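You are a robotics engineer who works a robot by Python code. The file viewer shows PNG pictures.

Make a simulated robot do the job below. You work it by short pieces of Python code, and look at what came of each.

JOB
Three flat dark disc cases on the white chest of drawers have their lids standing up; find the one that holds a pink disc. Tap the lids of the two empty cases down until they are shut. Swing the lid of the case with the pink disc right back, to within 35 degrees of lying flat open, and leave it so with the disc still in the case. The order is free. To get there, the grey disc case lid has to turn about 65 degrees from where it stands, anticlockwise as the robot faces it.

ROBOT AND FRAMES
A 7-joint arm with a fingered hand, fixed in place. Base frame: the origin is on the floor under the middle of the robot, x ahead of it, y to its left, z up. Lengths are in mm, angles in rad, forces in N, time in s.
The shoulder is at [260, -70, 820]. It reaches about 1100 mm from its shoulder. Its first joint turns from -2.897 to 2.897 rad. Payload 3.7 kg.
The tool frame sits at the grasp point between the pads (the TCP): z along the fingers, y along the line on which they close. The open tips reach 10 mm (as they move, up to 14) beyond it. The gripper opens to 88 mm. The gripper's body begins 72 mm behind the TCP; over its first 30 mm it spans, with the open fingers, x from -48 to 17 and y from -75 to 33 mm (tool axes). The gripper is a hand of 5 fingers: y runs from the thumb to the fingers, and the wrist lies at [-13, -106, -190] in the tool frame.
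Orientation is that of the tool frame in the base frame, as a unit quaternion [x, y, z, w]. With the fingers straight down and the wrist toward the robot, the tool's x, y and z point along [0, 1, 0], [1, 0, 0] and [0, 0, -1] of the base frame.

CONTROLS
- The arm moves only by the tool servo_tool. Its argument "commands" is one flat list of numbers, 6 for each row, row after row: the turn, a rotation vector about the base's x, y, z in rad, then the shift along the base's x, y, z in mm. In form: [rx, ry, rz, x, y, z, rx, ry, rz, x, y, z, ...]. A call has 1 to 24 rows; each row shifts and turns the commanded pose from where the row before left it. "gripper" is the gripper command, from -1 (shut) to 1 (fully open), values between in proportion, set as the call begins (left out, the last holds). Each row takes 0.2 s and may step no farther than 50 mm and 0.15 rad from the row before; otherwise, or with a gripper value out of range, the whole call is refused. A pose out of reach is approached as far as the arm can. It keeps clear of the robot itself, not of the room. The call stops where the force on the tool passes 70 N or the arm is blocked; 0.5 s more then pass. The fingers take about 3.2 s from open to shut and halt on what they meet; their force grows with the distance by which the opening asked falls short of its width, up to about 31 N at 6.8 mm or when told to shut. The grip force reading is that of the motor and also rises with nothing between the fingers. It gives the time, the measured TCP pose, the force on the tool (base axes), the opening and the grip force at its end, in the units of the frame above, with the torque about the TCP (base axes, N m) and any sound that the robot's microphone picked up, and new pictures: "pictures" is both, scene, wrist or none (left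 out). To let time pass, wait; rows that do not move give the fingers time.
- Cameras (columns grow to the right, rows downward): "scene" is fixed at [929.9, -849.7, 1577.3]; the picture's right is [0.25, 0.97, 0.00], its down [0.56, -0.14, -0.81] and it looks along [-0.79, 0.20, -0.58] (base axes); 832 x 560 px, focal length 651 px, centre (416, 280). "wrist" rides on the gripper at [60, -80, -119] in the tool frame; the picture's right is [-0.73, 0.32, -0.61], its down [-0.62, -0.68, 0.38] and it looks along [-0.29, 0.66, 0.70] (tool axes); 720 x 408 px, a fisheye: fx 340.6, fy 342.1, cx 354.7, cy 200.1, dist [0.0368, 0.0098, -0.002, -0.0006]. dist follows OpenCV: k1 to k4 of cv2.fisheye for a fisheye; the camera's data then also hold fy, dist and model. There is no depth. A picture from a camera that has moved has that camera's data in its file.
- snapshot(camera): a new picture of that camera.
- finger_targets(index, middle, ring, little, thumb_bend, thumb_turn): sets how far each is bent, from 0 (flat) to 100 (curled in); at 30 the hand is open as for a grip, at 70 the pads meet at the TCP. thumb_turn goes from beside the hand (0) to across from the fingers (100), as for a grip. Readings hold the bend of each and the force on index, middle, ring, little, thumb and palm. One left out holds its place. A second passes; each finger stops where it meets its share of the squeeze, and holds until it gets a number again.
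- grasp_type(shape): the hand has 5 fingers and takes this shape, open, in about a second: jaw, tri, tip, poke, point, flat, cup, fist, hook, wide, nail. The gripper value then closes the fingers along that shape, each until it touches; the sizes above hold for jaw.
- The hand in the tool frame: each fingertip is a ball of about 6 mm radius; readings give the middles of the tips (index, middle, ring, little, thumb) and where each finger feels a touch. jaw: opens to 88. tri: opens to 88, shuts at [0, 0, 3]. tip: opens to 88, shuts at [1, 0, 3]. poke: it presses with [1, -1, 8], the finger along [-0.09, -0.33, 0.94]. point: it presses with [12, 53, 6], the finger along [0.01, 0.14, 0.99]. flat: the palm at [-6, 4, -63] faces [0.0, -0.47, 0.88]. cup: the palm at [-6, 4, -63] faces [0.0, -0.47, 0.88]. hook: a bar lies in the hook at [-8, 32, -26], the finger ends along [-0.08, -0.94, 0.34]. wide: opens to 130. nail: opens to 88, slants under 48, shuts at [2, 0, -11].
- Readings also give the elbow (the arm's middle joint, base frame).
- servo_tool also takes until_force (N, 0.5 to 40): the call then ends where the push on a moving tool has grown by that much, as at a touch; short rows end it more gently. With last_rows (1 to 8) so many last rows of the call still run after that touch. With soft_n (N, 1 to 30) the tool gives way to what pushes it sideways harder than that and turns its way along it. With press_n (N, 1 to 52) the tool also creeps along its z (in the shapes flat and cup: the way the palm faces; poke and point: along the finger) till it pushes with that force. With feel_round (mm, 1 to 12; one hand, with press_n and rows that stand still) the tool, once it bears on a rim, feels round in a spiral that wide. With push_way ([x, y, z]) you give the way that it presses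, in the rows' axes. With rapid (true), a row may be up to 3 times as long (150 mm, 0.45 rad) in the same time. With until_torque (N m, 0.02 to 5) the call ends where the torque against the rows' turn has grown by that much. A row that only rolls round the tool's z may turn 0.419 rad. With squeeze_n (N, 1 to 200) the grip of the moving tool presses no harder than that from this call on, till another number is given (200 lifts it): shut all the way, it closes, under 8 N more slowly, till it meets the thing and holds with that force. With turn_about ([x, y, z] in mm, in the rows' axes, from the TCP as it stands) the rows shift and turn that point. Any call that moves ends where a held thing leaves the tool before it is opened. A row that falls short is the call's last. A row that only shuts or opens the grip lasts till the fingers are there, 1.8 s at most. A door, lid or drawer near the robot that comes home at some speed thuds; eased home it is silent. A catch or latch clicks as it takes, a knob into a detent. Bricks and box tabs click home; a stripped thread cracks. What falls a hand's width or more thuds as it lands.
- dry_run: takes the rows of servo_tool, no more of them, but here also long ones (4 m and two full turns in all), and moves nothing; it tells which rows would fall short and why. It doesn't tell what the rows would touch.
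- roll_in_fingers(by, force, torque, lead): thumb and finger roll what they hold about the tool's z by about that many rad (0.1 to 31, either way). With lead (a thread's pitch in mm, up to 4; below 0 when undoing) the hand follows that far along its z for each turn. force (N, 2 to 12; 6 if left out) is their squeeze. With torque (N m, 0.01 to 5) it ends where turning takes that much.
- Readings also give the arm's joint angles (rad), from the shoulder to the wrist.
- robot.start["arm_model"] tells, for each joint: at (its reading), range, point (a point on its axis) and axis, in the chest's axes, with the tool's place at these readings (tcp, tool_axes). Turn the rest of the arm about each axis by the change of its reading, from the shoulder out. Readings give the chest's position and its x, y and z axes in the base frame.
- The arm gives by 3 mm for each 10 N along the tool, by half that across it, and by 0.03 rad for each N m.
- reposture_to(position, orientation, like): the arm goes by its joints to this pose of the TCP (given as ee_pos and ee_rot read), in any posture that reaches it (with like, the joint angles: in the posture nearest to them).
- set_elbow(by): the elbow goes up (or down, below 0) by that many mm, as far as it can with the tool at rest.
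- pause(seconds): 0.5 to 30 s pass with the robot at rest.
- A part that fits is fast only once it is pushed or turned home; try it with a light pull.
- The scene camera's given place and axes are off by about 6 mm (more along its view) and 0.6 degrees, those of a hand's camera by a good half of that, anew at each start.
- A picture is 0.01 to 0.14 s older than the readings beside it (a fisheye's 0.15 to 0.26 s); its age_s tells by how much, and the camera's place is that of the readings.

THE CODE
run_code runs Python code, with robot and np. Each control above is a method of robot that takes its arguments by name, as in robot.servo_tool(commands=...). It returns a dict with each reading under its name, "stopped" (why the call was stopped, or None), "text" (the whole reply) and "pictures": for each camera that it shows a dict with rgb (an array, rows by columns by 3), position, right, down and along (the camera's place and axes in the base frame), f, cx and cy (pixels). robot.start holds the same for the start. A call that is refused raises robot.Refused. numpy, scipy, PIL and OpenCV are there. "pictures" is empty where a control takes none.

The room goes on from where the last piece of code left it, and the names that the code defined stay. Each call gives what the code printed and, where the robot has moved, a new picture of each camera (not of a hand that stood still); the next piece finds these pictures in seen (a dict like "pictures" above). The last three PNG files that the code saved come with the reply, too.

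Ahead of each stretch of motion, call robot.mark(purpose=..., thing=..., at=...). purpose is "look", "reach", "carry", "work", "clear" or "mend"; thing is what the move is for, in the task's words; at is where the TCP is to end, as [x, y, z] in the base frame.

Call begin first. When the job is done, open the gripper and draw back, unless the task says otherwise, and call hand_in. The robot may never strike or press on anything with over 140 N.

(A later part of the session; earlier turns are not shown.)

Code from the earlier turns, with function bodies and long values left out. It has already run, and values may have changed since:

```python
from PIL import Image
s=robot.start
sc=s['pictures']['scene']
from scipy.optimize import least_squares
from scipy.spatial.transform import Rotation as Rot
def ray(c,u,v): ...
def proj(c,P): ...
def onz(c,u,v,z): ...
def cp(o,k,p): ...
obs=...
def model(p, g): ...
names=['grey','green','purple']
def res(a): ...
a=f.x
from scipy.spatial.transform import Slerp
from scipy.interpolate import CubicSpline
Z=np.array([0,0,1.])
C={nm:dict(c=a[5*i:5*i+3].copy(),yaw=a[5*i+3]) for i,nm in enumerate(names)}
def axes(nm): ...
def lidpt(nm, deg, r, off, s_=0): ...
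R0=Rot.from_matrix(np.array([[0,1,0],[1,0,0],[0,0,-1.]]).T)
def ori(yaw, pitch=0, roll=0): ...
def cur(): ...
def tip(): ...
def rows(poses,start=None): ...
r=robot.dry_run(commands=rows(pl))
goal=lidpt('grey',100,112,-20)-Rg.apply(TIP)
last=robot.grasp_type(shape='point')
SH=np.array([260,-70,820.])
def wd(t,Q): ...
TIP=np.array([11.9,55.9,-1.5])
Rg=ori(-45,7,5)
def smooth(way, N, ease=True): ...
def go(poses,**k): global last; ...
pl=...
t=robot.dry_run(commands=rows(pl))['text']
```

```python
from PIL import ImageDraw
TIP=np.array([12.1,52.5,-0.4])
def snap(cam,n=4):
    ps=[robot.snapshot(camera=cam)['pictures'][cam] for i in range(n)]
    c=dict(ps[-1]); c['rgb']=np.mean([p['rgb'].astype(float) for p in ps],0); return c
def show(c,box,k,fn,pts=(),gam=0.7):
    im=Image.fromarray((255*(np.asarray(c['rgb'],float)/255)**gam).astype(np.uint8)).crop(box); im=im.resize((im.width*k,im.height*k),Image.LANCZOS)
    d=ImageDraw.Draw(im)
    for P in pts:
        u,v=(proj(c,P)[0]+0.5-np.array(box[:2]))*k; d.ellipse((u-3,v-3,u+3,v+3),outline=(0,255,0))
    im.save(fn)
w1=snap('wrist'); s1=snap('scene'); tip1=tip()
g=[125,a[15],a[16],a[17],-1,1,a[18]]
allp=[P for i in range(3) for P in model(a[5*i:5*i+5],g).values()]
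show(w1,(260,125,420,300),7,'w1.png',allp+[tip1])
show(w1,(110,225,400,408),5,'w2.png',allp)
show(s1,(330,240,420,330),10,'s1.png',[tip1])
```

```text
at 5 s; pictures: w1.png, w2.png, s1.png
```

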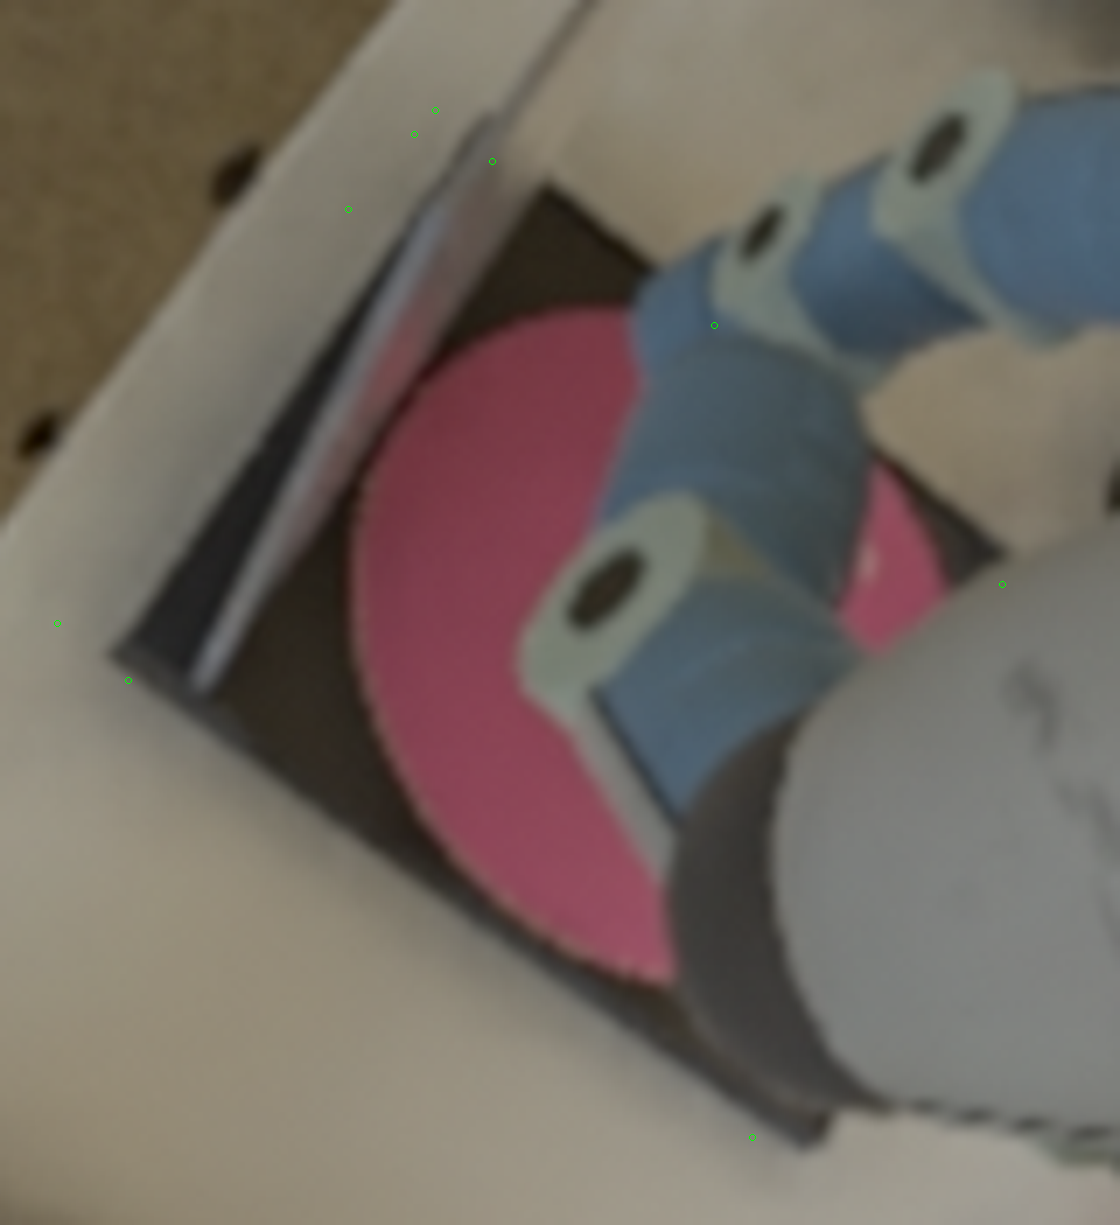

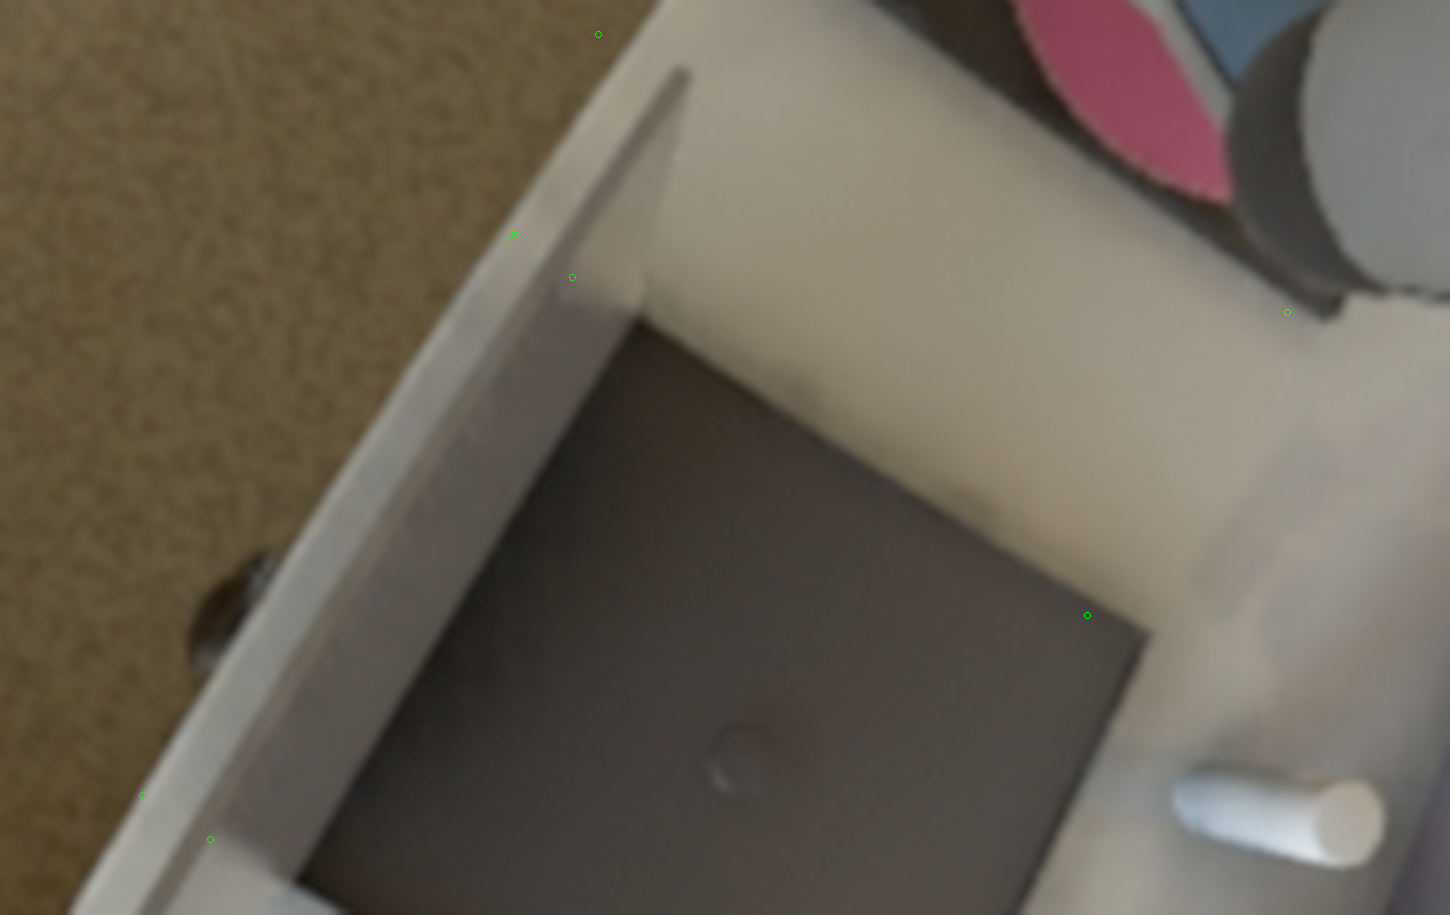

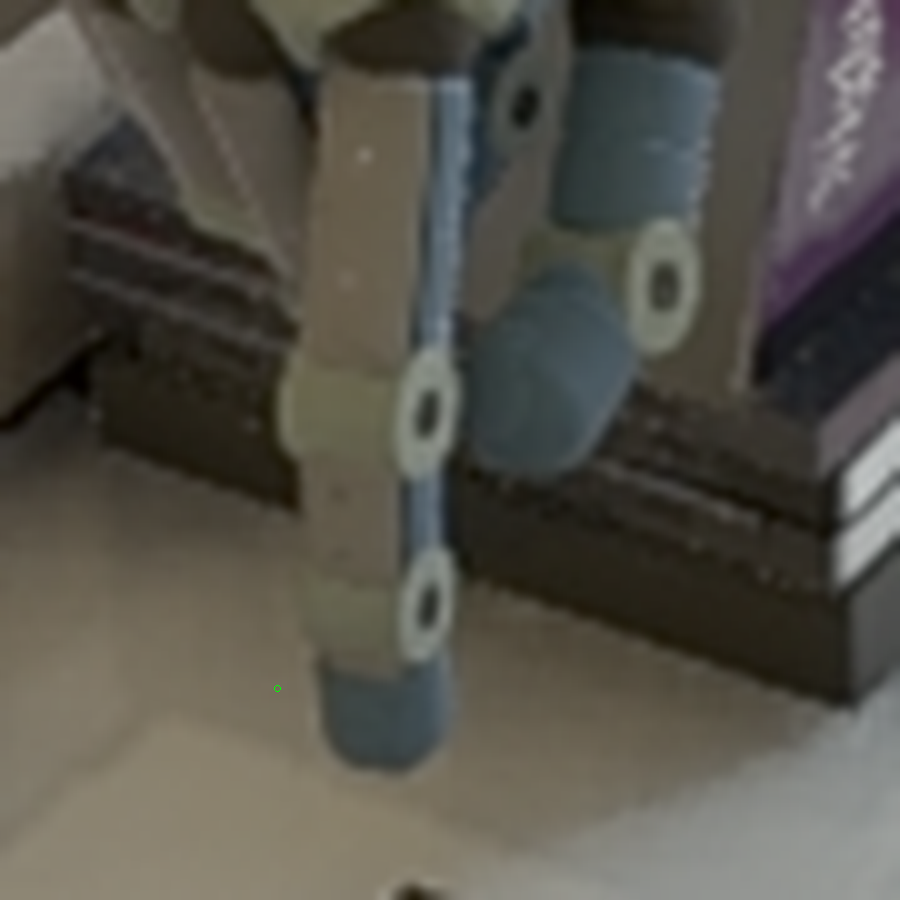

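```python
def adj(c,d):
    R=Rot.from_rotvec(d[3:]); o=dict(c); o['position']=c['position']+d[:3]
    for k in('right','down','along'): o[k]=R.apply(c[k])
    return o
p1,R1=cur()
def adjw(c,R,d): return adj(c,np.r_[R.apply(d[:3]),R.apply(d[3:])])
P0=np.array(s['ee_pos']); Q0=Rot.from_quat(s['ee_rot'])
ft=[(P0+Q0.apply([11.9,55.9,-1.5]),cp((640,0),5,(752,1130))),(P0+Q0.apply(s['fingertips'][2]),cp((640,0),5,(553,1150))),(P0+Q0.apply(s['fingertips'][3]),cp((640,0),5,(502,1068))),(P0+Q0.apply(s['fingertips'][4]),cp((640,0),5,(332,897))),
(tip1,cp((330,240),10,(385,712))),(p1+R1.apply(last['fingertips'][4]),cp((330,240),10,(535,408)))]
wobs=[(w1,R1,0,q,cp((260,125),7,p)) for q,p in dict(lf=(198,688),ln=(490,118),hn=(545,180),tn=(1010,552),tf=(815,1148),sf=(108,655)).items()]
wobs+=[(w1,R1,1,q,cp((110,225),5,p)) for q,p in dict(ln=(682,68),hn=(640,315),tn=(1152,632),hf=(295,880)).items()]
def res2(x):
    g=[x[19],x[15],x[16],x[17],-1,1,x[18]]; S=adj(sc,x[20:26]); r=[]
    Ms=[model(x[5*i:5*i+5],g) for i in range(3)]
    for i,nm in enumerate(names):
        o,k,d=obs[nm]
        for q,p in d.items(): r+=list((proj(S,Ms[i][q])[0]-cp(o,k,p))/(1.5 if q[0]=='h' else .7))
    for P,uv in ft: r+=list((proj(S,P)[0]-uv)/1.2)
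    for c,R,i,q,uv in wobs: r+=list((proj(adjw(c,R,x[26:32]),Ms[i][q])[0]-uv)/(2 if q[0]=='h' else 1))
    r+=list(x[20:23]/6)+list(x[23:26]/.01)+list(x[26:29]/2.5)+list(x[29:32]/.005)+[(x[2]-x[7])/.5]
    return r
f=least_squares(res2,np.r_[a,125,np.zeros(12)],x_scale='jac'); X=f.x
def report():
    sd=np.sqrt(np.diag(np.linalg.inv(f.jac.T@f.jac)))
    print('rms',np.std(f.fun).round(2),'dims',X[15:20].round(1),'scene',X[20:26].round(3),'wrist',X[26:].round(3))
    for i,nm in enumerate(names):
        print(nm,X[5*i:5*i+3].round(1),np.degrees(X[5*i+3:5*i+5]).round(1),'sd',sd[5*i:5*i+3].round(1)); C[nm]=dict(c=X[5*i:5*i+3].copy(),yaw=X[5*i+3])
report()
print([(proj(adj(sc,X[20:26]),P)[0]-uv).round(1) for P,uv in ft])
pl=[(lidpt('grey',100,150,-20,-35),Rg),(lidpt('grey',100,114,-16,-10),Rg),(lidpt('grey',135,114,-7,-8),Rg),(lidpt('grey',168,114,-7,-8),Rg)]
print([wd(*p) for p in pl]); print(robot.dry_run(commands=rows(pl))['text'])
```

```text
rms 6.53 dims [130.3  13.1 116.2  10.5 129.8] scene [ 7.9260e+00  1.0511e+01 -2.2901e+01 -1.0000e-03  3.4000e-02  3.5000e-02] wrist [-4.2190e+00 -1.8231e+01 -4.7623e+01 -2.0000e-03  4.2000e-02  1.2000e-02]
grey [ 458.4 -849.5  960.4] [48.7 98.6] sd [2.3 1.3 3.1]
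green [ 320.  -698.3  966.6] [45.9 99.9] sd [2.8 1.3 3.1]
purple [ 115.7 -646.7 1029.9] [46.6 98.3] sd [6.4 1.9 4.6]
[array([ 0.3, -0.8]), array([ 1., -2.]), array([ 1.4, -1.6]), array([2.2, 0.5]), array([-1.5, -2.6]), array([-3.6, -3.4])]
[np.float64(849.0), np.float64(845.0), np.float64(791.0), np.float64(744.0)]
every row is in reach
fingertips at the last pose, as now bent (base frame): [[525.0, -763.0, 990.0], [471.0, -742.0, 1043.0], [460.0, -751.0, 1047.0], [453.0, -758.0, 1049.0], [509.0, -745.0, 1015.0]]
at 5 s; pictures: scene, wrist
```

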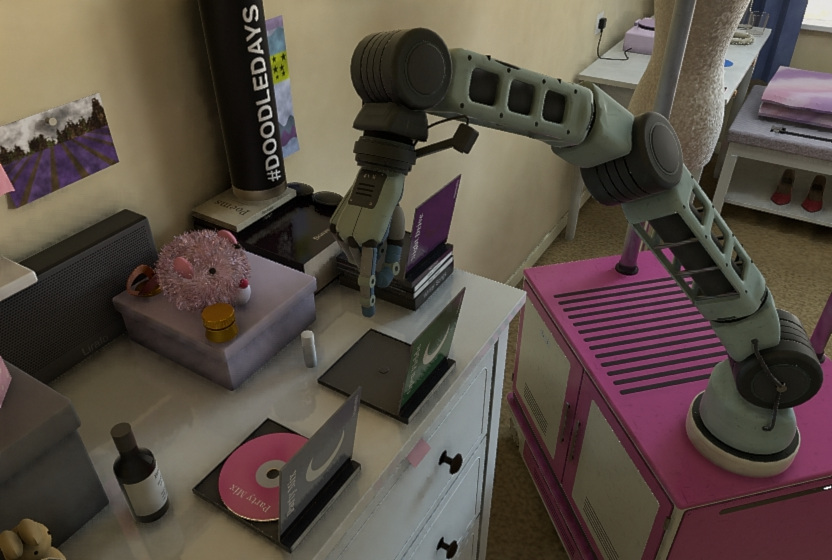

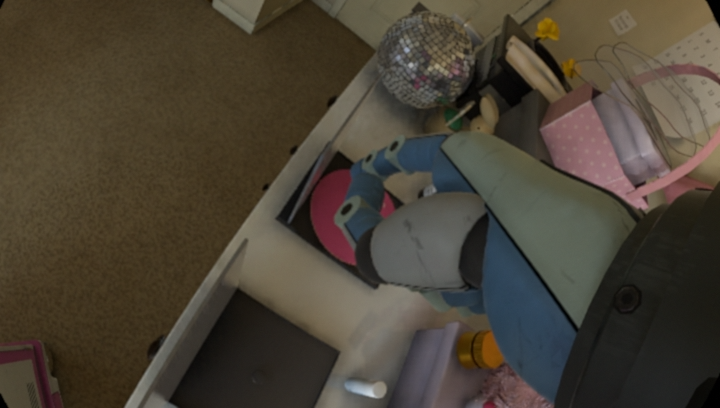

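```python
wobs=[(w1,R1,0,q,cp((260,125),7,p)) for q,p in dict(hf=(198,688),lf=(438,207),hn=(545,180),tn=(1010,552),tf=(815,1148),sf=(112,652)).items()]
wobs+=[(w1,R1,1,q,cp((110,225),5,p)) for q,p in dict(ln=(682,68),hn=(640,315),tn=(1152,632),hf=(295,880)).items()]
f=least_squares(res2,np.r_[a,125,np.zeros(12)],x_scale='jac',loss='soft_l1'); X=f.x
report()
print([(proj(adj(sc,X[20:26]),P)[0]-uv).round(1) for P,uv in ft]); print(f.fun[66:86].round(1))
g=[X[19],X[15],X[16],X[17],-1,1,X[18]]
allp=[P for i in range(3) for P in model(X[5*i:5*i+5],g).values()]
show(adjw(w1,R1,X[26:]),(150,60,430,408),4,'w1.png',allp+[tip1])
```

```text
rms 0.98 dims [126.4  14.6 130.6   8.7 124. ] scene [-2.763  1.881 -3.339 -0.01   0.008  0.017] wrist [-1.522  1.851  1.212 -0.007 -0.002  0.006]
grey [ 468.6 -858.   969.7] [ 45.2 100.3] sd [2.9 1.9 3.8]
green [ 327.2 -703.5  969.4] [ 45.1 100.6] sd [3.5 1.7 3.8]
purple [ 106.5 -645.4 1013. ] [ 44.5 100.6] sd [7.8 2.6 5.8]
[array([-1.6,  0.3]), array([-0.1, -0.4]), array([0.6, 0.7]), array([ 0.5, -0.1]), array([1.1, 0.3]), array([-1.5, -0.6])]
[-0.2  1.  -0.8  2.1 -0.7 -0.3  4.8  5.4  0.4 -0.8  1.  -1.2  0.2 -0.2
 -0.4 -0.6 -0.3 -0.3 -0.3 -0.1]
at 5 s; pictures: w1.png
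```

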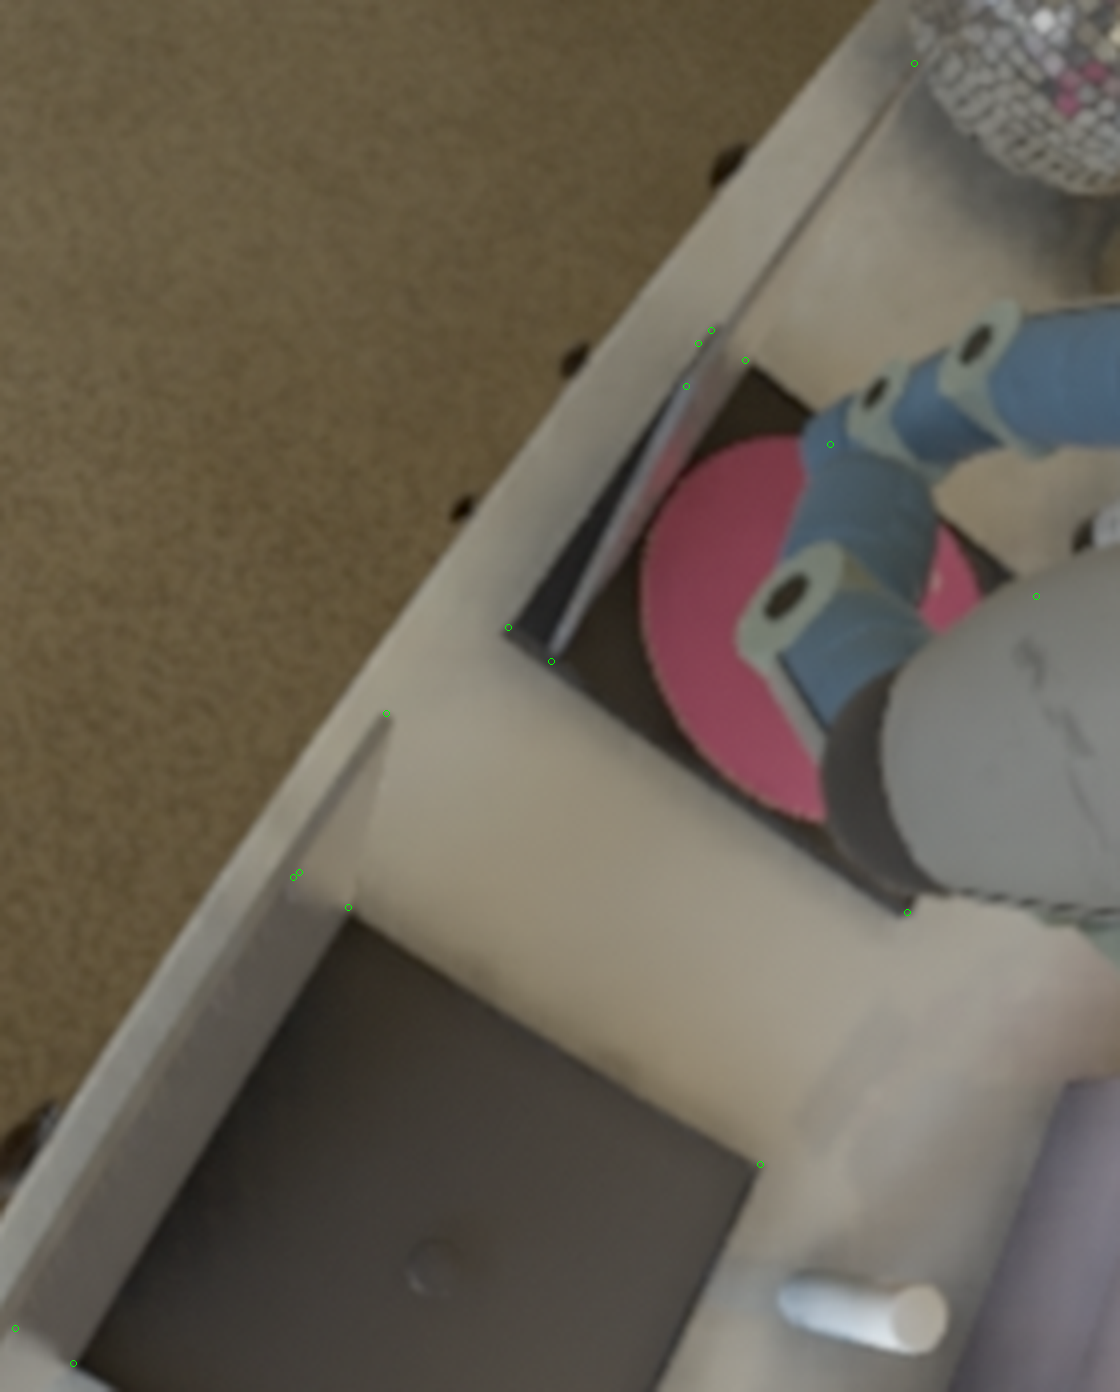

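```python
wobs=[o for o in wobs if not(o[2]==0 and o[3]=='tn')]+[(w1,R1,0,'ln',cp((150,60),4,(918,66)))]
f=least_squares(res2,X,x_scale='jac',loss='soft_l1'); X=f.x; report()
pl=[(lidpt('grey',100,150,-22,-38),Rg),(lidpt('grey',100,114,-16,-6),Rg)]
print([wd(*p) for p in pl])
ps=smooth(pl,6)
t=robot.dry_run(commands=rows(ps))['text']; print(t)
robot.mark(purpose='reach',thing='lid of the grey case with the pink disc',at=[float(x) for x in pl[-1][0]-Rg.apply(TIP)])
if 'every row' in t: go(ps)
w2=snap('wrist'); s2=snap('scene'); tip2=tip(); p2,R2=cur()
def pts(ang):
    g=[X[19],X[15],X[16],X[17],-1,1,X[18]]
    return [P for i in range(3) for P in model(np.r_[X[5*i:5*i+4],np.radians(ang[i])],g).values()]+[tip()]
show(adjw(w2,R2,X[26:]),(100,0,520,408),3,'w1.png',pts([100.3]*3))
show(adj(s2,X[20:26]),(180,340,420,560),5,'s1.png',pts([100.3]*3))
```

```text
rms 0.66 dims [126.8  14.5 130.8   8.7 124. ] scene [-3.209  1.495 -3.106 -0.01   0.008  0.016] wrist [-1.996e+00  1.836e+00  8.710e-01 -5.000e-03 -1.000e-03  3.000e-03]
grey [ 468.1 -858.1  969.4] [ 45.1 100.3] sd [2.8 1.9 3.8]
green [ 327.1 -703.3  969.1] [ 45.1 100.5] sd [3.5 1.7 3.8]
purple [ 105.8 -644.8 1012.4] [ 44.4 100.5] sd [7.6 2.4 5.6]
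[np.float64(860.0), np.float64(860.0)]
every row is in reach
fingertips at the last pose, as now bent (base frame): [[467.0, -852.0, 1083.0], [412.0, -832.0, 1136.0], [402.0, -840.0, 1140.0], [395.0, -847.0, 1142.0], [451.0, -834.0, 1109.0]]
time: 6.9
ee_pos: [421.2, -823.3, 1088.0]
ee_rot: [0.921, 0.382, 0.019, -0.072]
force: [-0.1, 1.2, 0.4]
torque: [-0.01, 0.03, -0.02]
width: 80.7
gripper_force: 0.0
shape: point
bend: [29.0, 100.0, 100.0, 100.0, 99.0, 87.0]
finger forces: [0.0, 0.1, 0.1, 0.1, 0.0, 0.0]
fingertips: [[12.1, 52.5, -0.4], [-8.1, -6.2, -48.1], [-20.7, -7.6, -53.7], [-30.9, -8.0, -56.7], [15.3, 26.2, -22.7]]
joint angles: [-1.354, -0.808, -2.08, 0.672, -0.463, 1.433, -0.337]
elbow: [220.2, -421.6, 1126.6]
joints allow a turn about the tool's z of: [1.745, -0.349]
chest position: [260.6, -0.8, 819.7]
chest axes: [[1.0, 0.0, -0.0007], [0.0, 1.0, 0.0018], [0.0007, -0.0018, 1.0]]
tip [ 466.9 -851.5 1083.3] aim [ 466.7 -851.  1084.4]
at 7 s; pictures: scene, wrist, w1.png, s1.png
```

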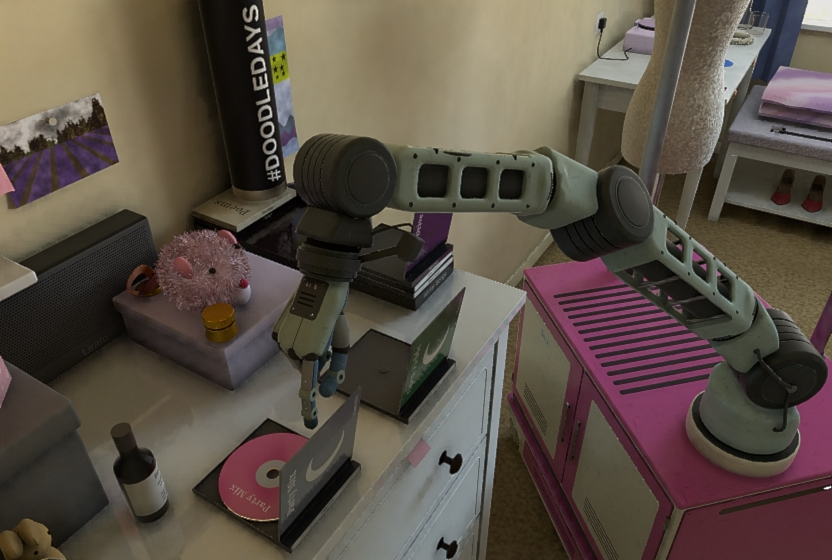

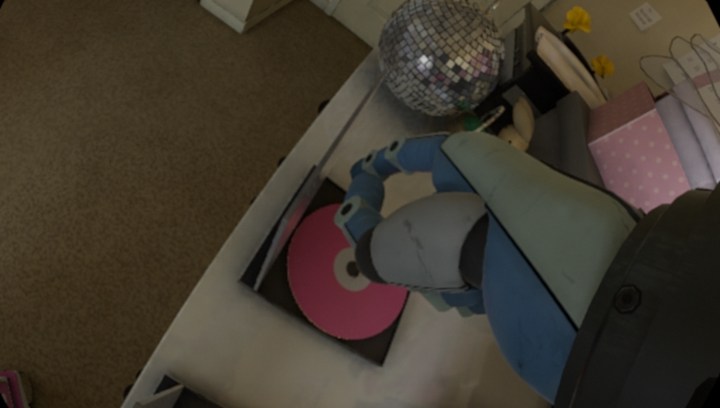

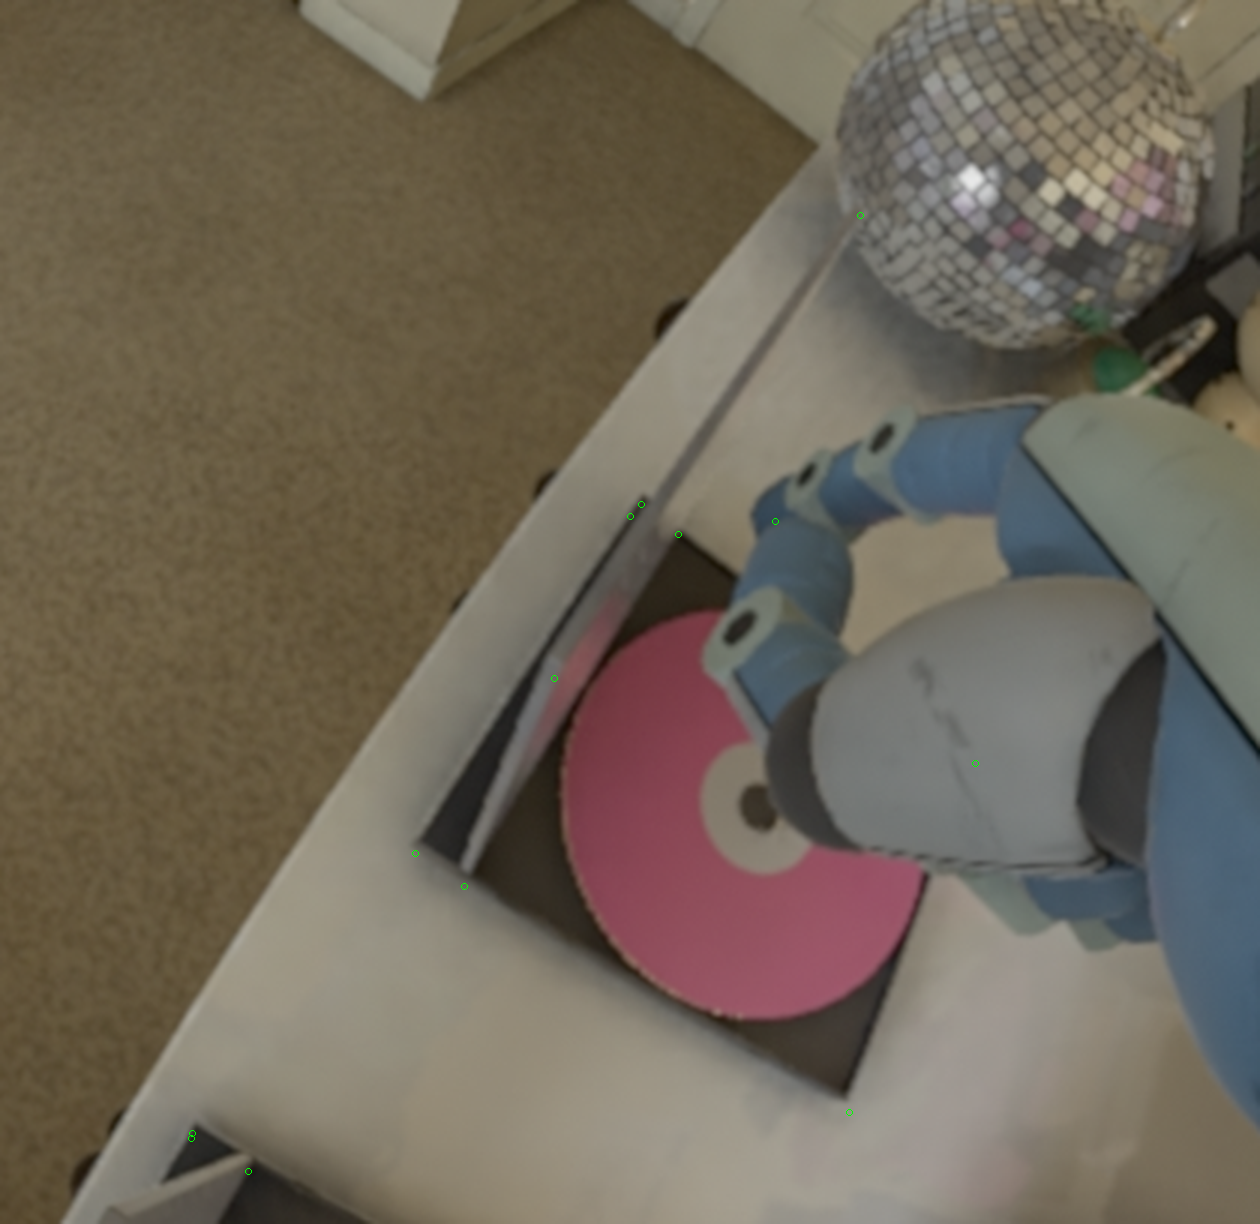

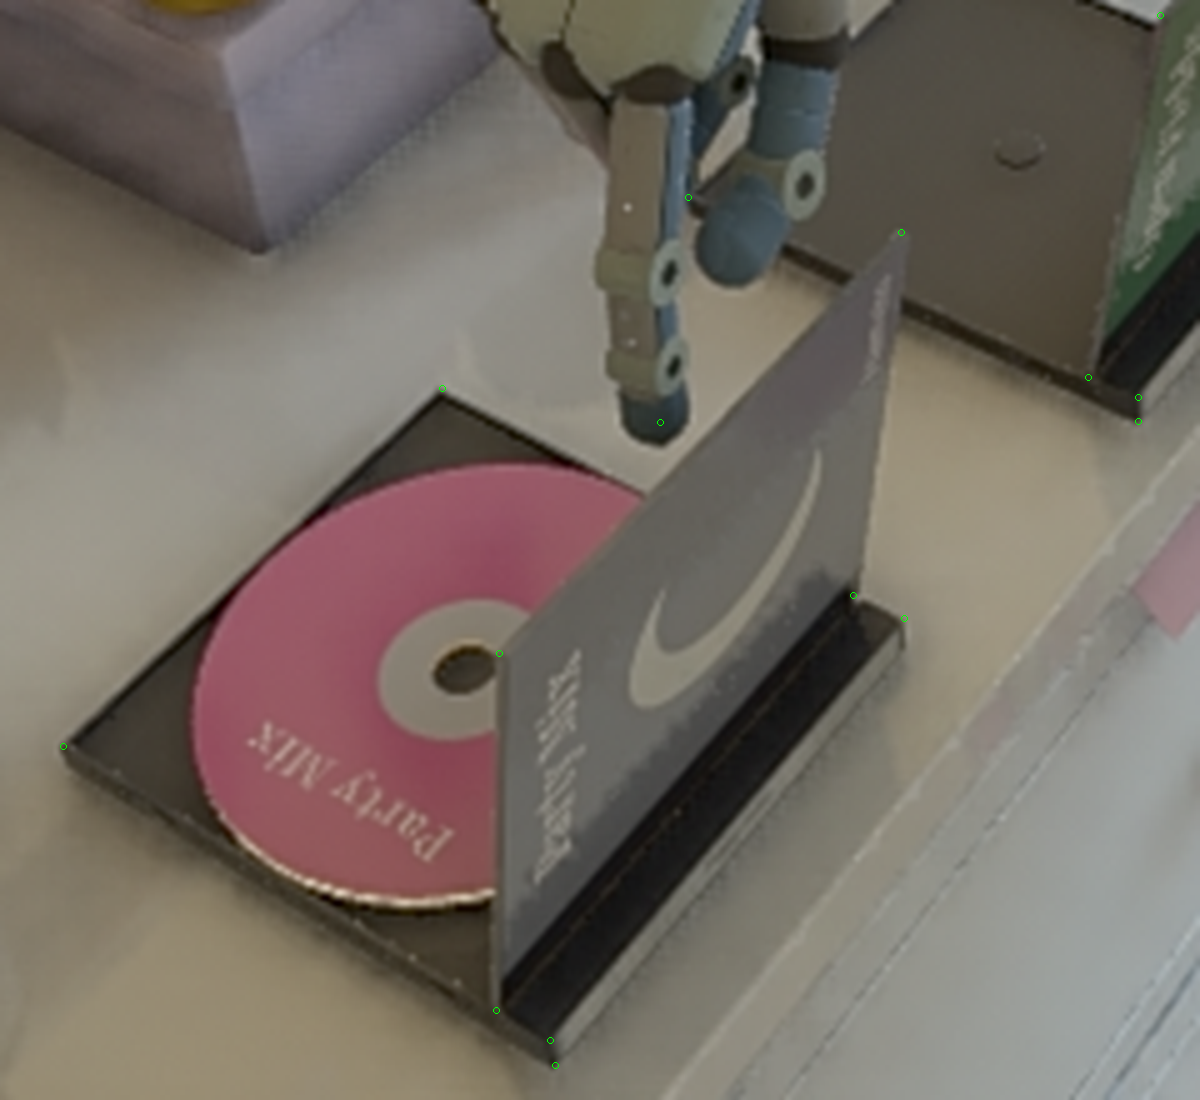

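```python
ft+=[(tip2,cp((180,340),5,(655,413))),(p2+R2.apply(last['fingertips'][4]),cp((180,340),5,(732,252)))]
wobs+=[(w2,R2,0,q,cp((100,0),3,p)) for q,p in dict(ln=(856,222),hn=(678,533),tf=(846,1096),sf=(420,842),hf=(468,872),sn=(645,496)).items()]
wobs+=[(w2,R2,1,q,cp((100,0),3,p)) for q,p in dict(sn=(195,1125),hn=(252,1160)).items()]
f=least_squares(res2,X,x_scale='jac',loss='soft_l1'); X=f.x; report()
robot.mark(purpose='work',thing='lid of the grey case with the pink disc',at=[float(x) for x in lidpt('grey',167,114,-7.5,-6)-Rg.apply(TIP)])
ps=[(lidpt('grey',d,114,-7.5,-6),Rg) for d in (98,101,104.5,108.5,113,117.5,122,126)]
go(ps)
show(adj(snap('scene'),X[20:26]),(180,340,420,560),5,'s1.png',pts([126,100.3,100.3]))
```

```text
rms 0.79 dims [128.   14.7 131.4   8.9 125. ] scene [-0.612  0.959 -3.07  -0.009  0.008  0.018] wrist [-4.342e+00 -2.431e+00  4.080e-01 -1.000e-03 -1.000e-03 -1.000e-03]
grey [ 466.5 -858.9  964.6] [ 45.2 100.2] sd [2.5 1.2 3.2]
green [ 323.  -702.7  964.2] [ 45.2 100.5] sd [3.2 1.3 3.2]
purple [ 101.1 -644.7 1009.1] [ 44.5 100.4] sd [7.1 2.2 5.1]
time: 8.8
ee_pos: [458.8, -783.2, 1066.5]
ee_rot: [0.921, 0.383, 0.018, -0.072]
force: [-0.1, -0.1, -0.3]
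torque: [0.0, 0.02, -0.01]
width: 80.7
gripper_force: 0.1
shape: point
bend: [29.0, 100.0, 100.0, 100.0, 99.0, 87.0]
finger forces: [0.0, 0.1, 0.0, 0.0, 0.0, 0.0]
fingertips: [[12.1, 52.5, -0.4], [-8.1, -6.2, -48.1], [-20.7, -7.6, -53.7], [-30.9, -8.0, -56.7], [15.3, 26.2, -22.7]]
joint angles: [-1.255, -0.717, -2.035, 0.974, -0.433, 1.258, -0.237]
elbow: [196.0, -388.6, 1159.9]
joints allow a turn about the tool's z of: [1.92, -0.873]
chest position: [260.6, -0.7, 819.7]
chest axes: [[1.0, -0.0001, -0.0007], [0.0001, 1.0, 0.0016], [0.0007, -0.0016, 1.0]]
tip [ 504.5 -811.3 1061.7] aim [ 505.1 -811.5 1061.3]
at 9 s; pictures: scene, wrist, s1.png
```

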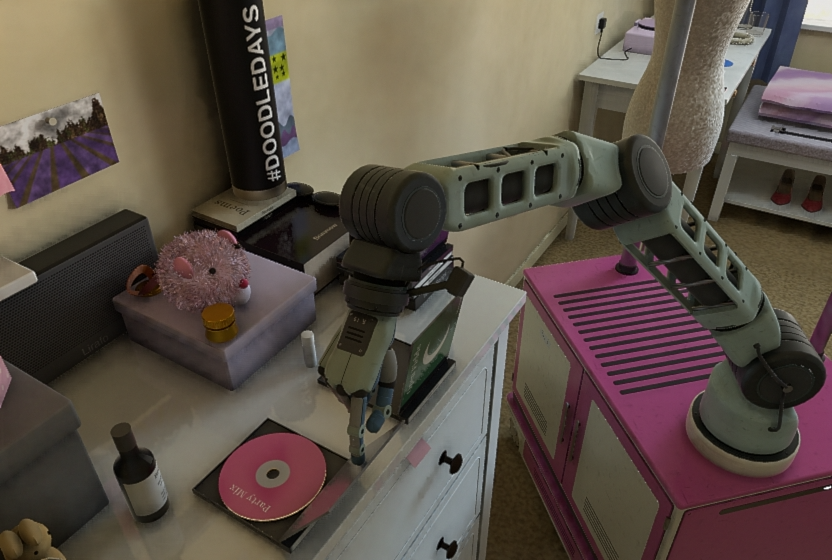

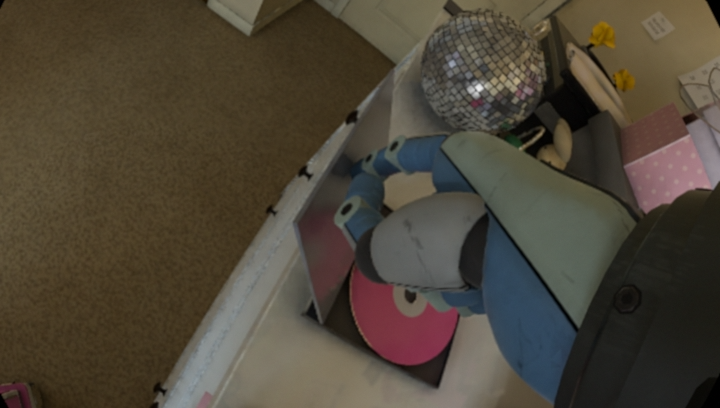

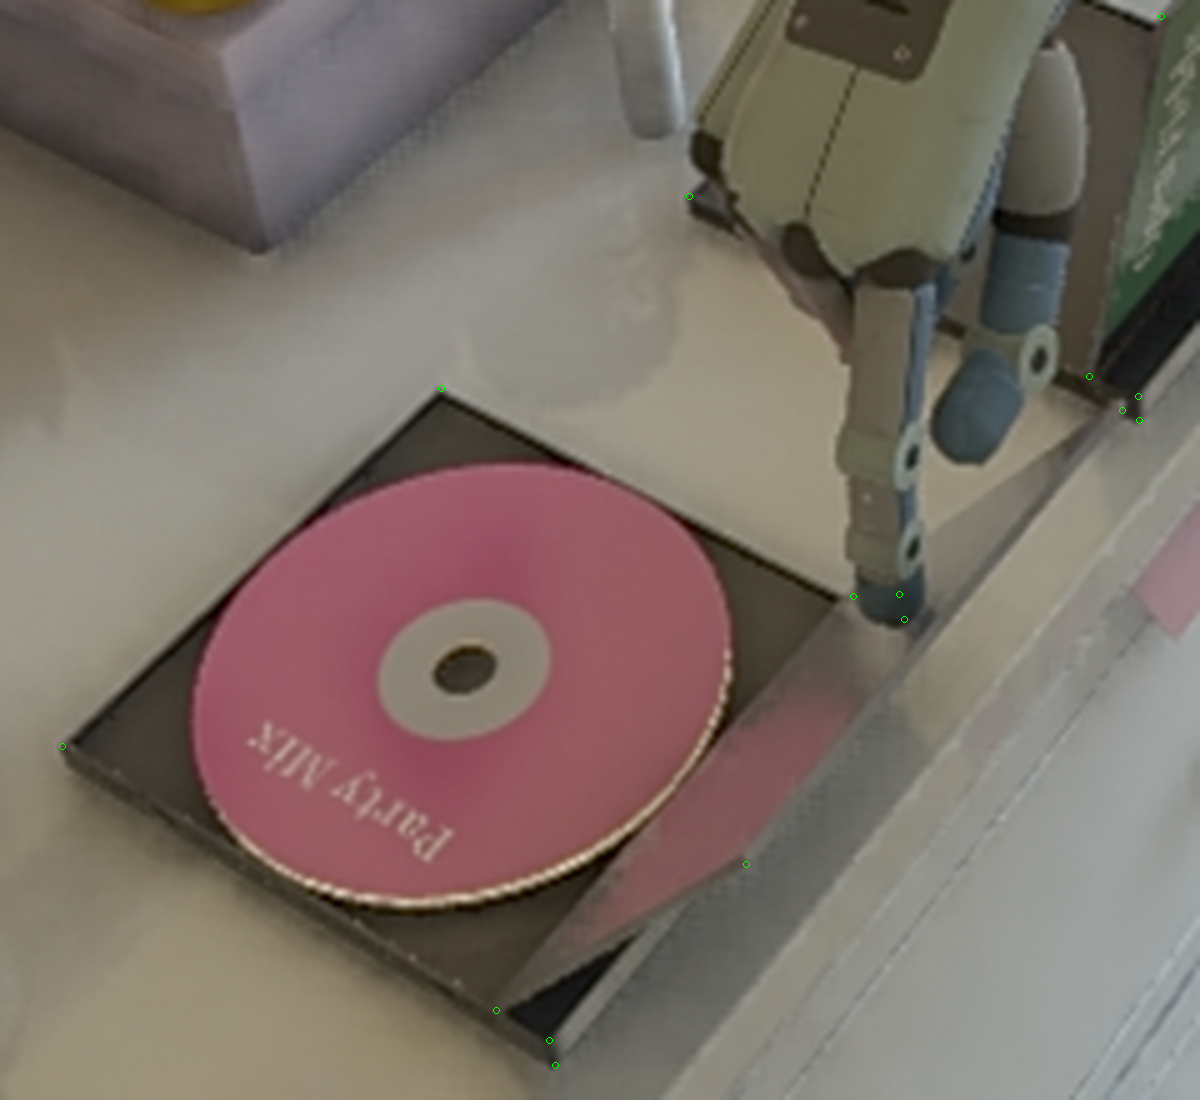

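```python
ps=[(lidpt('grey',d,114,-7.5,-6),Rg) for d in (129,133.5,138.5,143.5,148.5,153.5,158,161.5,164.5,166)]
go(ps)
s3=snap('scene'); w3=snap('wrist'); p3,R3=cur()
show(adj(s3,X[20:26]),(180,300,500,560),4,'s1.png',pts([166,100.3,100.3]))
show(adjw(w3,R3,X[26:]),(100,0,520,408),3,'w1.png',pts([166,100.3,100.3]))
```

```text
time: 11.1
ee_pos: [493.8, -750.4, 1005.3]
ee_rot: [0.92, 0.386, 0.015, -0.074]
force: [-0.1, 1.2, -0.6]
torque: [0.05, 0.01, -0.01]
width: 80.7
gripper_force: 0.0
shape: point
bend: [29.0, 100.0, 100.0, 100.0, 99.0, 87.0]
finger forces: [0.0, 0.0, 0.0, 0.0, 0.1, 0.0]
fingertips: [[12.1, 52.5, -0.4], [-8.1, -6.2, -48.1], [-20.7, -7.6, -53.7], [-30.9, -8.0, -56.7], [15.3, 26.2, -22.7]]
joint angles: [-1.192, -0.675, -2.012, 1.244, -0.438, 1.063, -0.159]
elbow: [180.9, -366.9, 1174.6]
joints allow a turn about the tool's z of: [2.094, -1.396]
chest position: [260.6, -0.7, 819.7]
chest axes: [[1.0, 0.0, -0.0007], [0.0, 1.0, 0.0016], [0.0007, -0.0016, 1.0]]
tip [ 539.7 -778.2 1000.2] aim [ 538.9 -777.5  999.5]
at 11 s; pictures: scene, wrist, s1.png, w1.png
```

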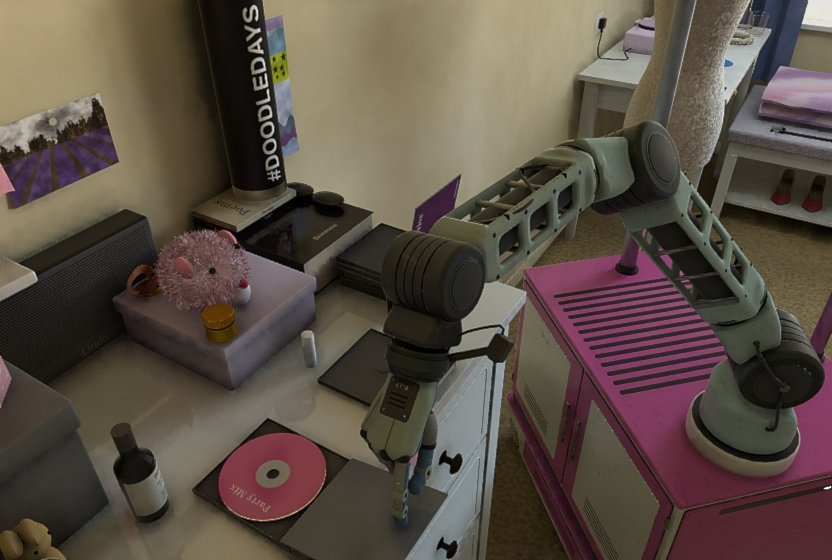

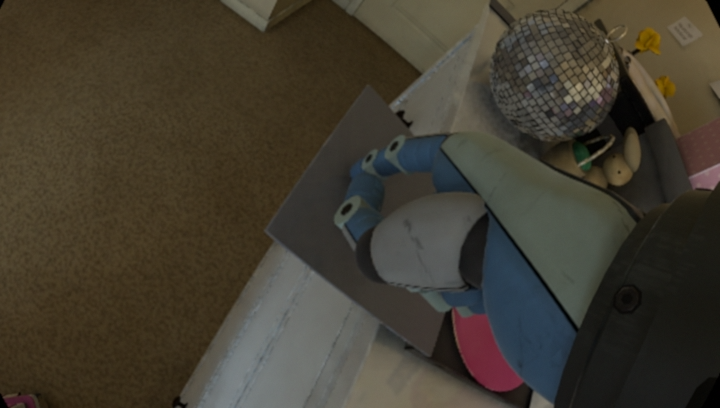

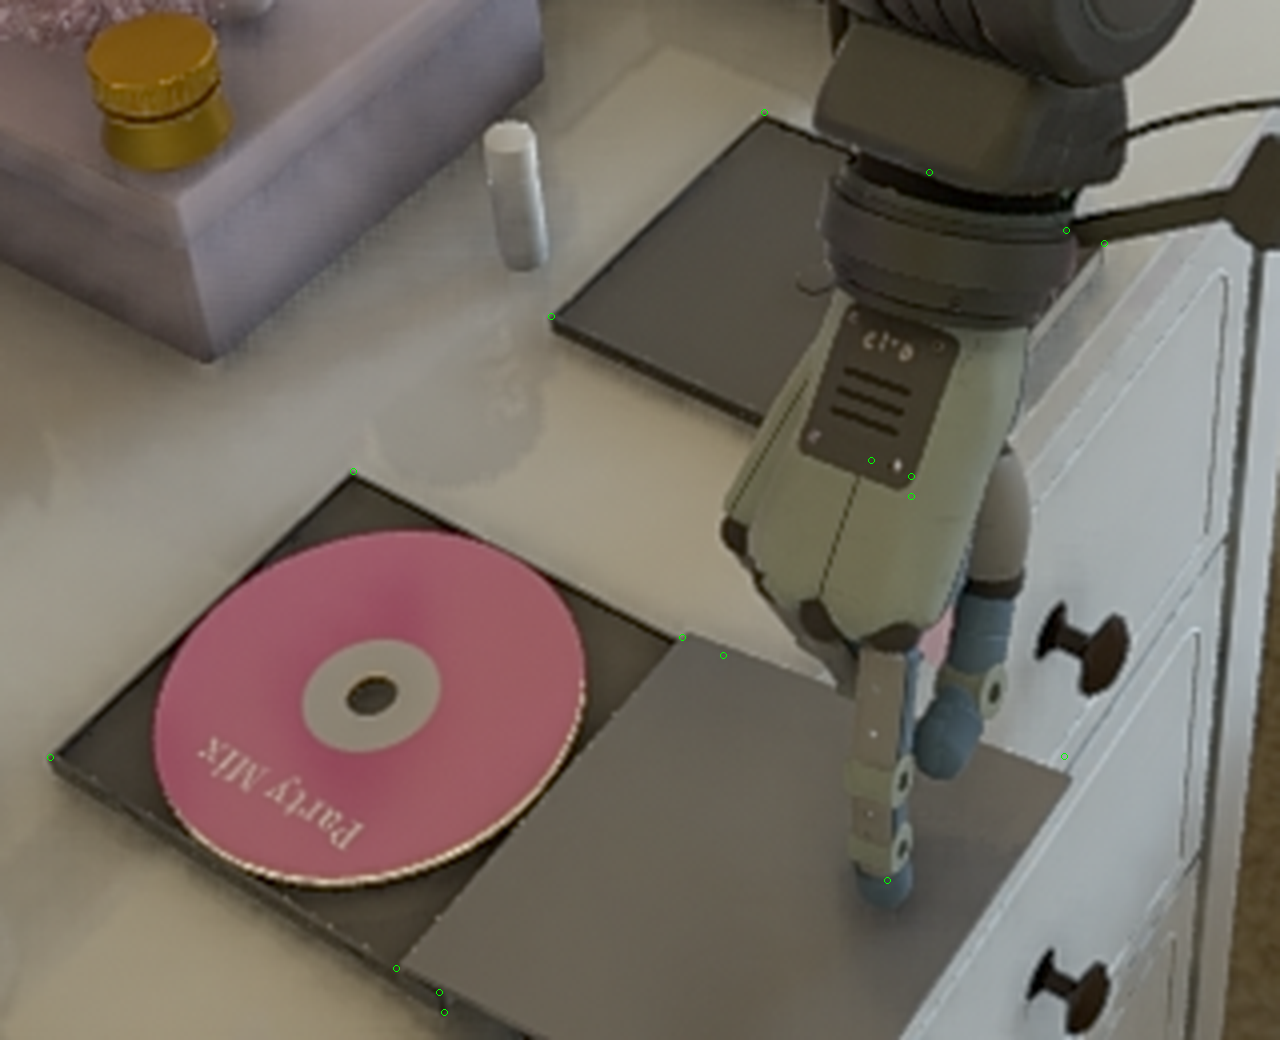

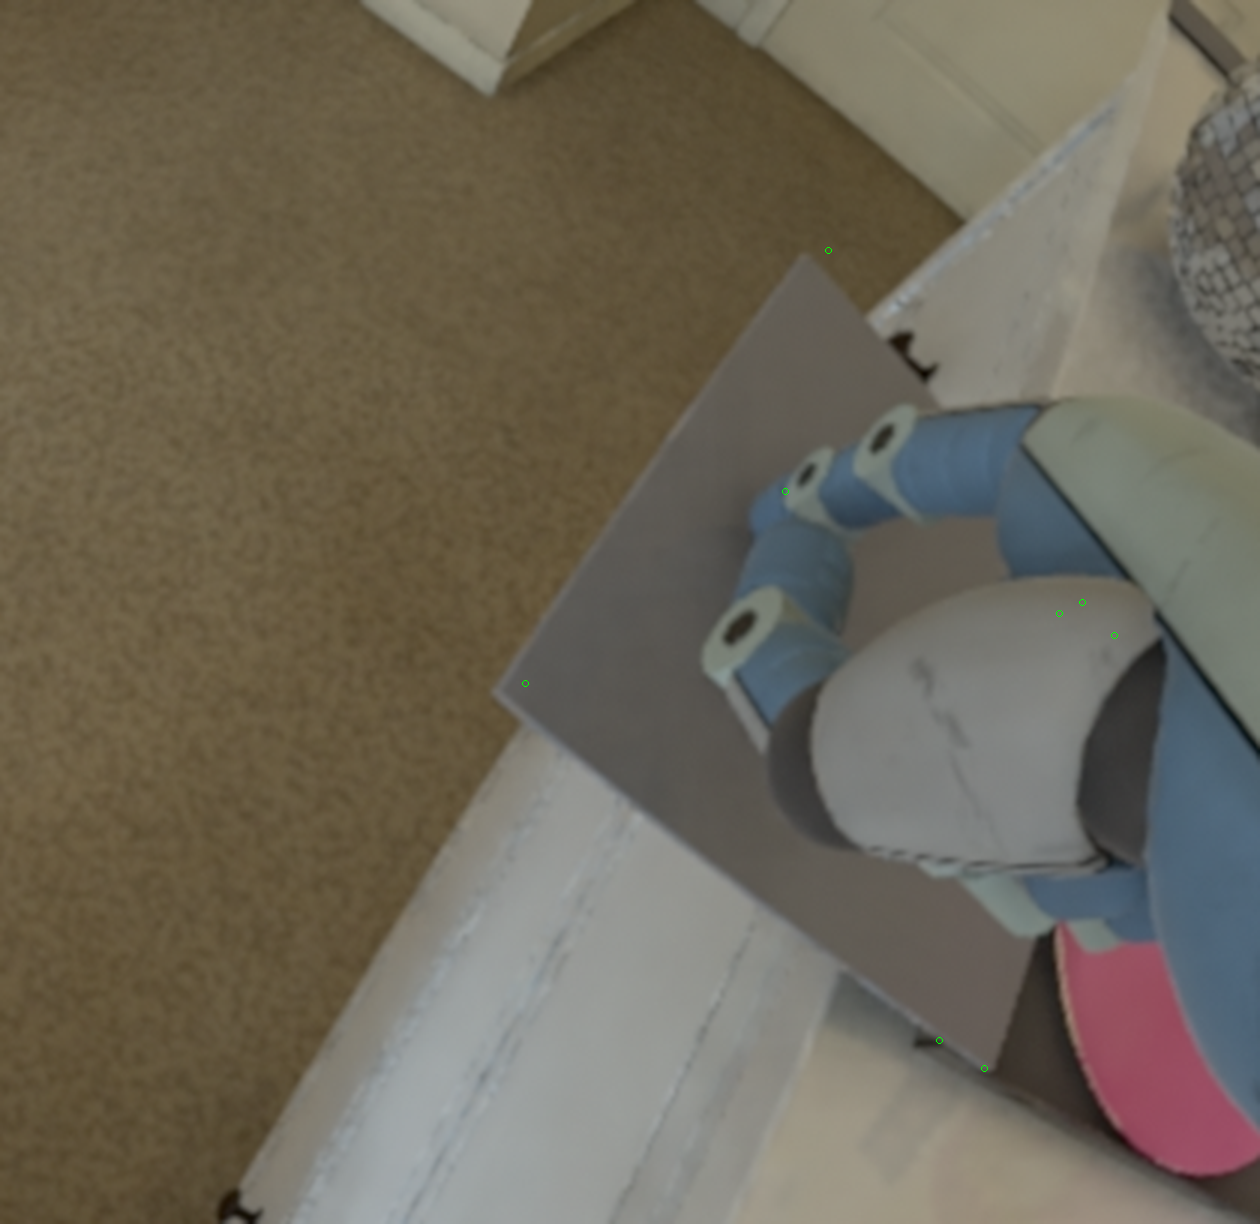

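```python
def Rc(d): return ori(-132,np.interp(d,[0,100],[8,-24]),0)
c_,n_,h_=axes('grey')
pl=[(tip()+Z*42-h_*32,ori(-58,2,4)),(lidpt('green',100,114,62,55),ori(-112,-17,1)),(lidpt('green',100,114,20,0),Rc(100))]
ps=smooth(pl,15)
rr=np.array(rows(ps)).reshape(-1,6); print(np.linalg.norm(rr[:,:3],axis=1).round(3),np.linalg.norm(rr[:,3:],axis=1).round(0))
cg=C['green']['c']
for t_,Q in ps: print([np.round([(P-cg)@n_,(P-cg)@h_,P[2]]).tolist() for P in (t_,t_+Q.apply(np.array([-48,20,-40])-TIP),t_+Q.apply(np.array([-55,-55,-120])-TIP))])
t=robot.dry_run(commands=rows(ps))['text']; print(t)
```

```text
[0.049 0.098 0.122 0.122 0.122 0.122 0.122 0.122 0.122 0.122 0.122 0.122
 0.122 0.098 0.049] [11. 21. 23. 19. 16. 14. 12. 12. 11. 11. 13. 15. 17. 15.  8.]
[[99.0, 201.0, 1009.0], [37.0, 170.0, 1047.0], [26.0, 103.0, 1134.0]]
[[99.0, 188.0, 1026.0], [40.0, 151.0, 1063.0], [36.0, 81.0, 1148.0]]
[[99.0, 173.0, 1044.0], [46.0, 128.0, 1080.0], [51.0, 54.0, 1162.0]]
[[100.0, 159.0, 1057.0], [53.0, 107.0, 1093.0], [70.0, 32.0, 1173.0]]
[[101.0, 145.0, 1065.0], [62.0, 87.0, 1101.0], [89.0, 13.0, 1178.0]]
[[101.0, 131.0, 1069.0], [70.0, 68.0, 1105.0], [109.0, -4.0, 1178.0]]
[[101.0, 117.0, 1070.0], [79.0, 50.0, 1105.0], [127.0, -19.0, 1175.0]]
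[[100.0, 103.0, 1070.0], [86.0, 33.0, 1103.0], [145.0, -32.0, 1170.0]]
[[96.0, 89.0, 1068.0], [92.0, 17.0, 1100.0], [160.0, -43.0, 1163.0]]
[[91.0, 74.0, 1066.0], [96.0, 1.0, 1096.0], [172.0, -52.0, 1155.0]]
[[82.0, 58.0, 1066.0], [97.0, -15.0, 1093.0], [180.0, -60.0, 1148.0]]
[[71.0, 40.0, 1067.0], [95.0, -30.0, 1093.0], [185.0, -66.0, 1144.0]]
[[57.0, 22.0, 1069.0], [90.0, -45.0, 1094.0], [186.0, -70.0, 1142.0]]
[[46.0, 7.0, 1072.0], [85.0, -57.0, 1095.0], [184.0, -73.0, 1140.0]]
[[39.0, 0.0, 1073.0], [82.0, -62.0, 1096.0], [183.0, -74.0, 1138.0]]
every row is in reach
fingertips at the last pose, as now bent (base frame): [[350.0, -674.0, 1072.0], [385.0, -606.0, 1092.0], [378.0, -595.0, 1096.0], [371.0, -587.0, 1099.0], [375.0, -651.0, 1081.0]]
at 11 s; pictures: scene, wrist
```

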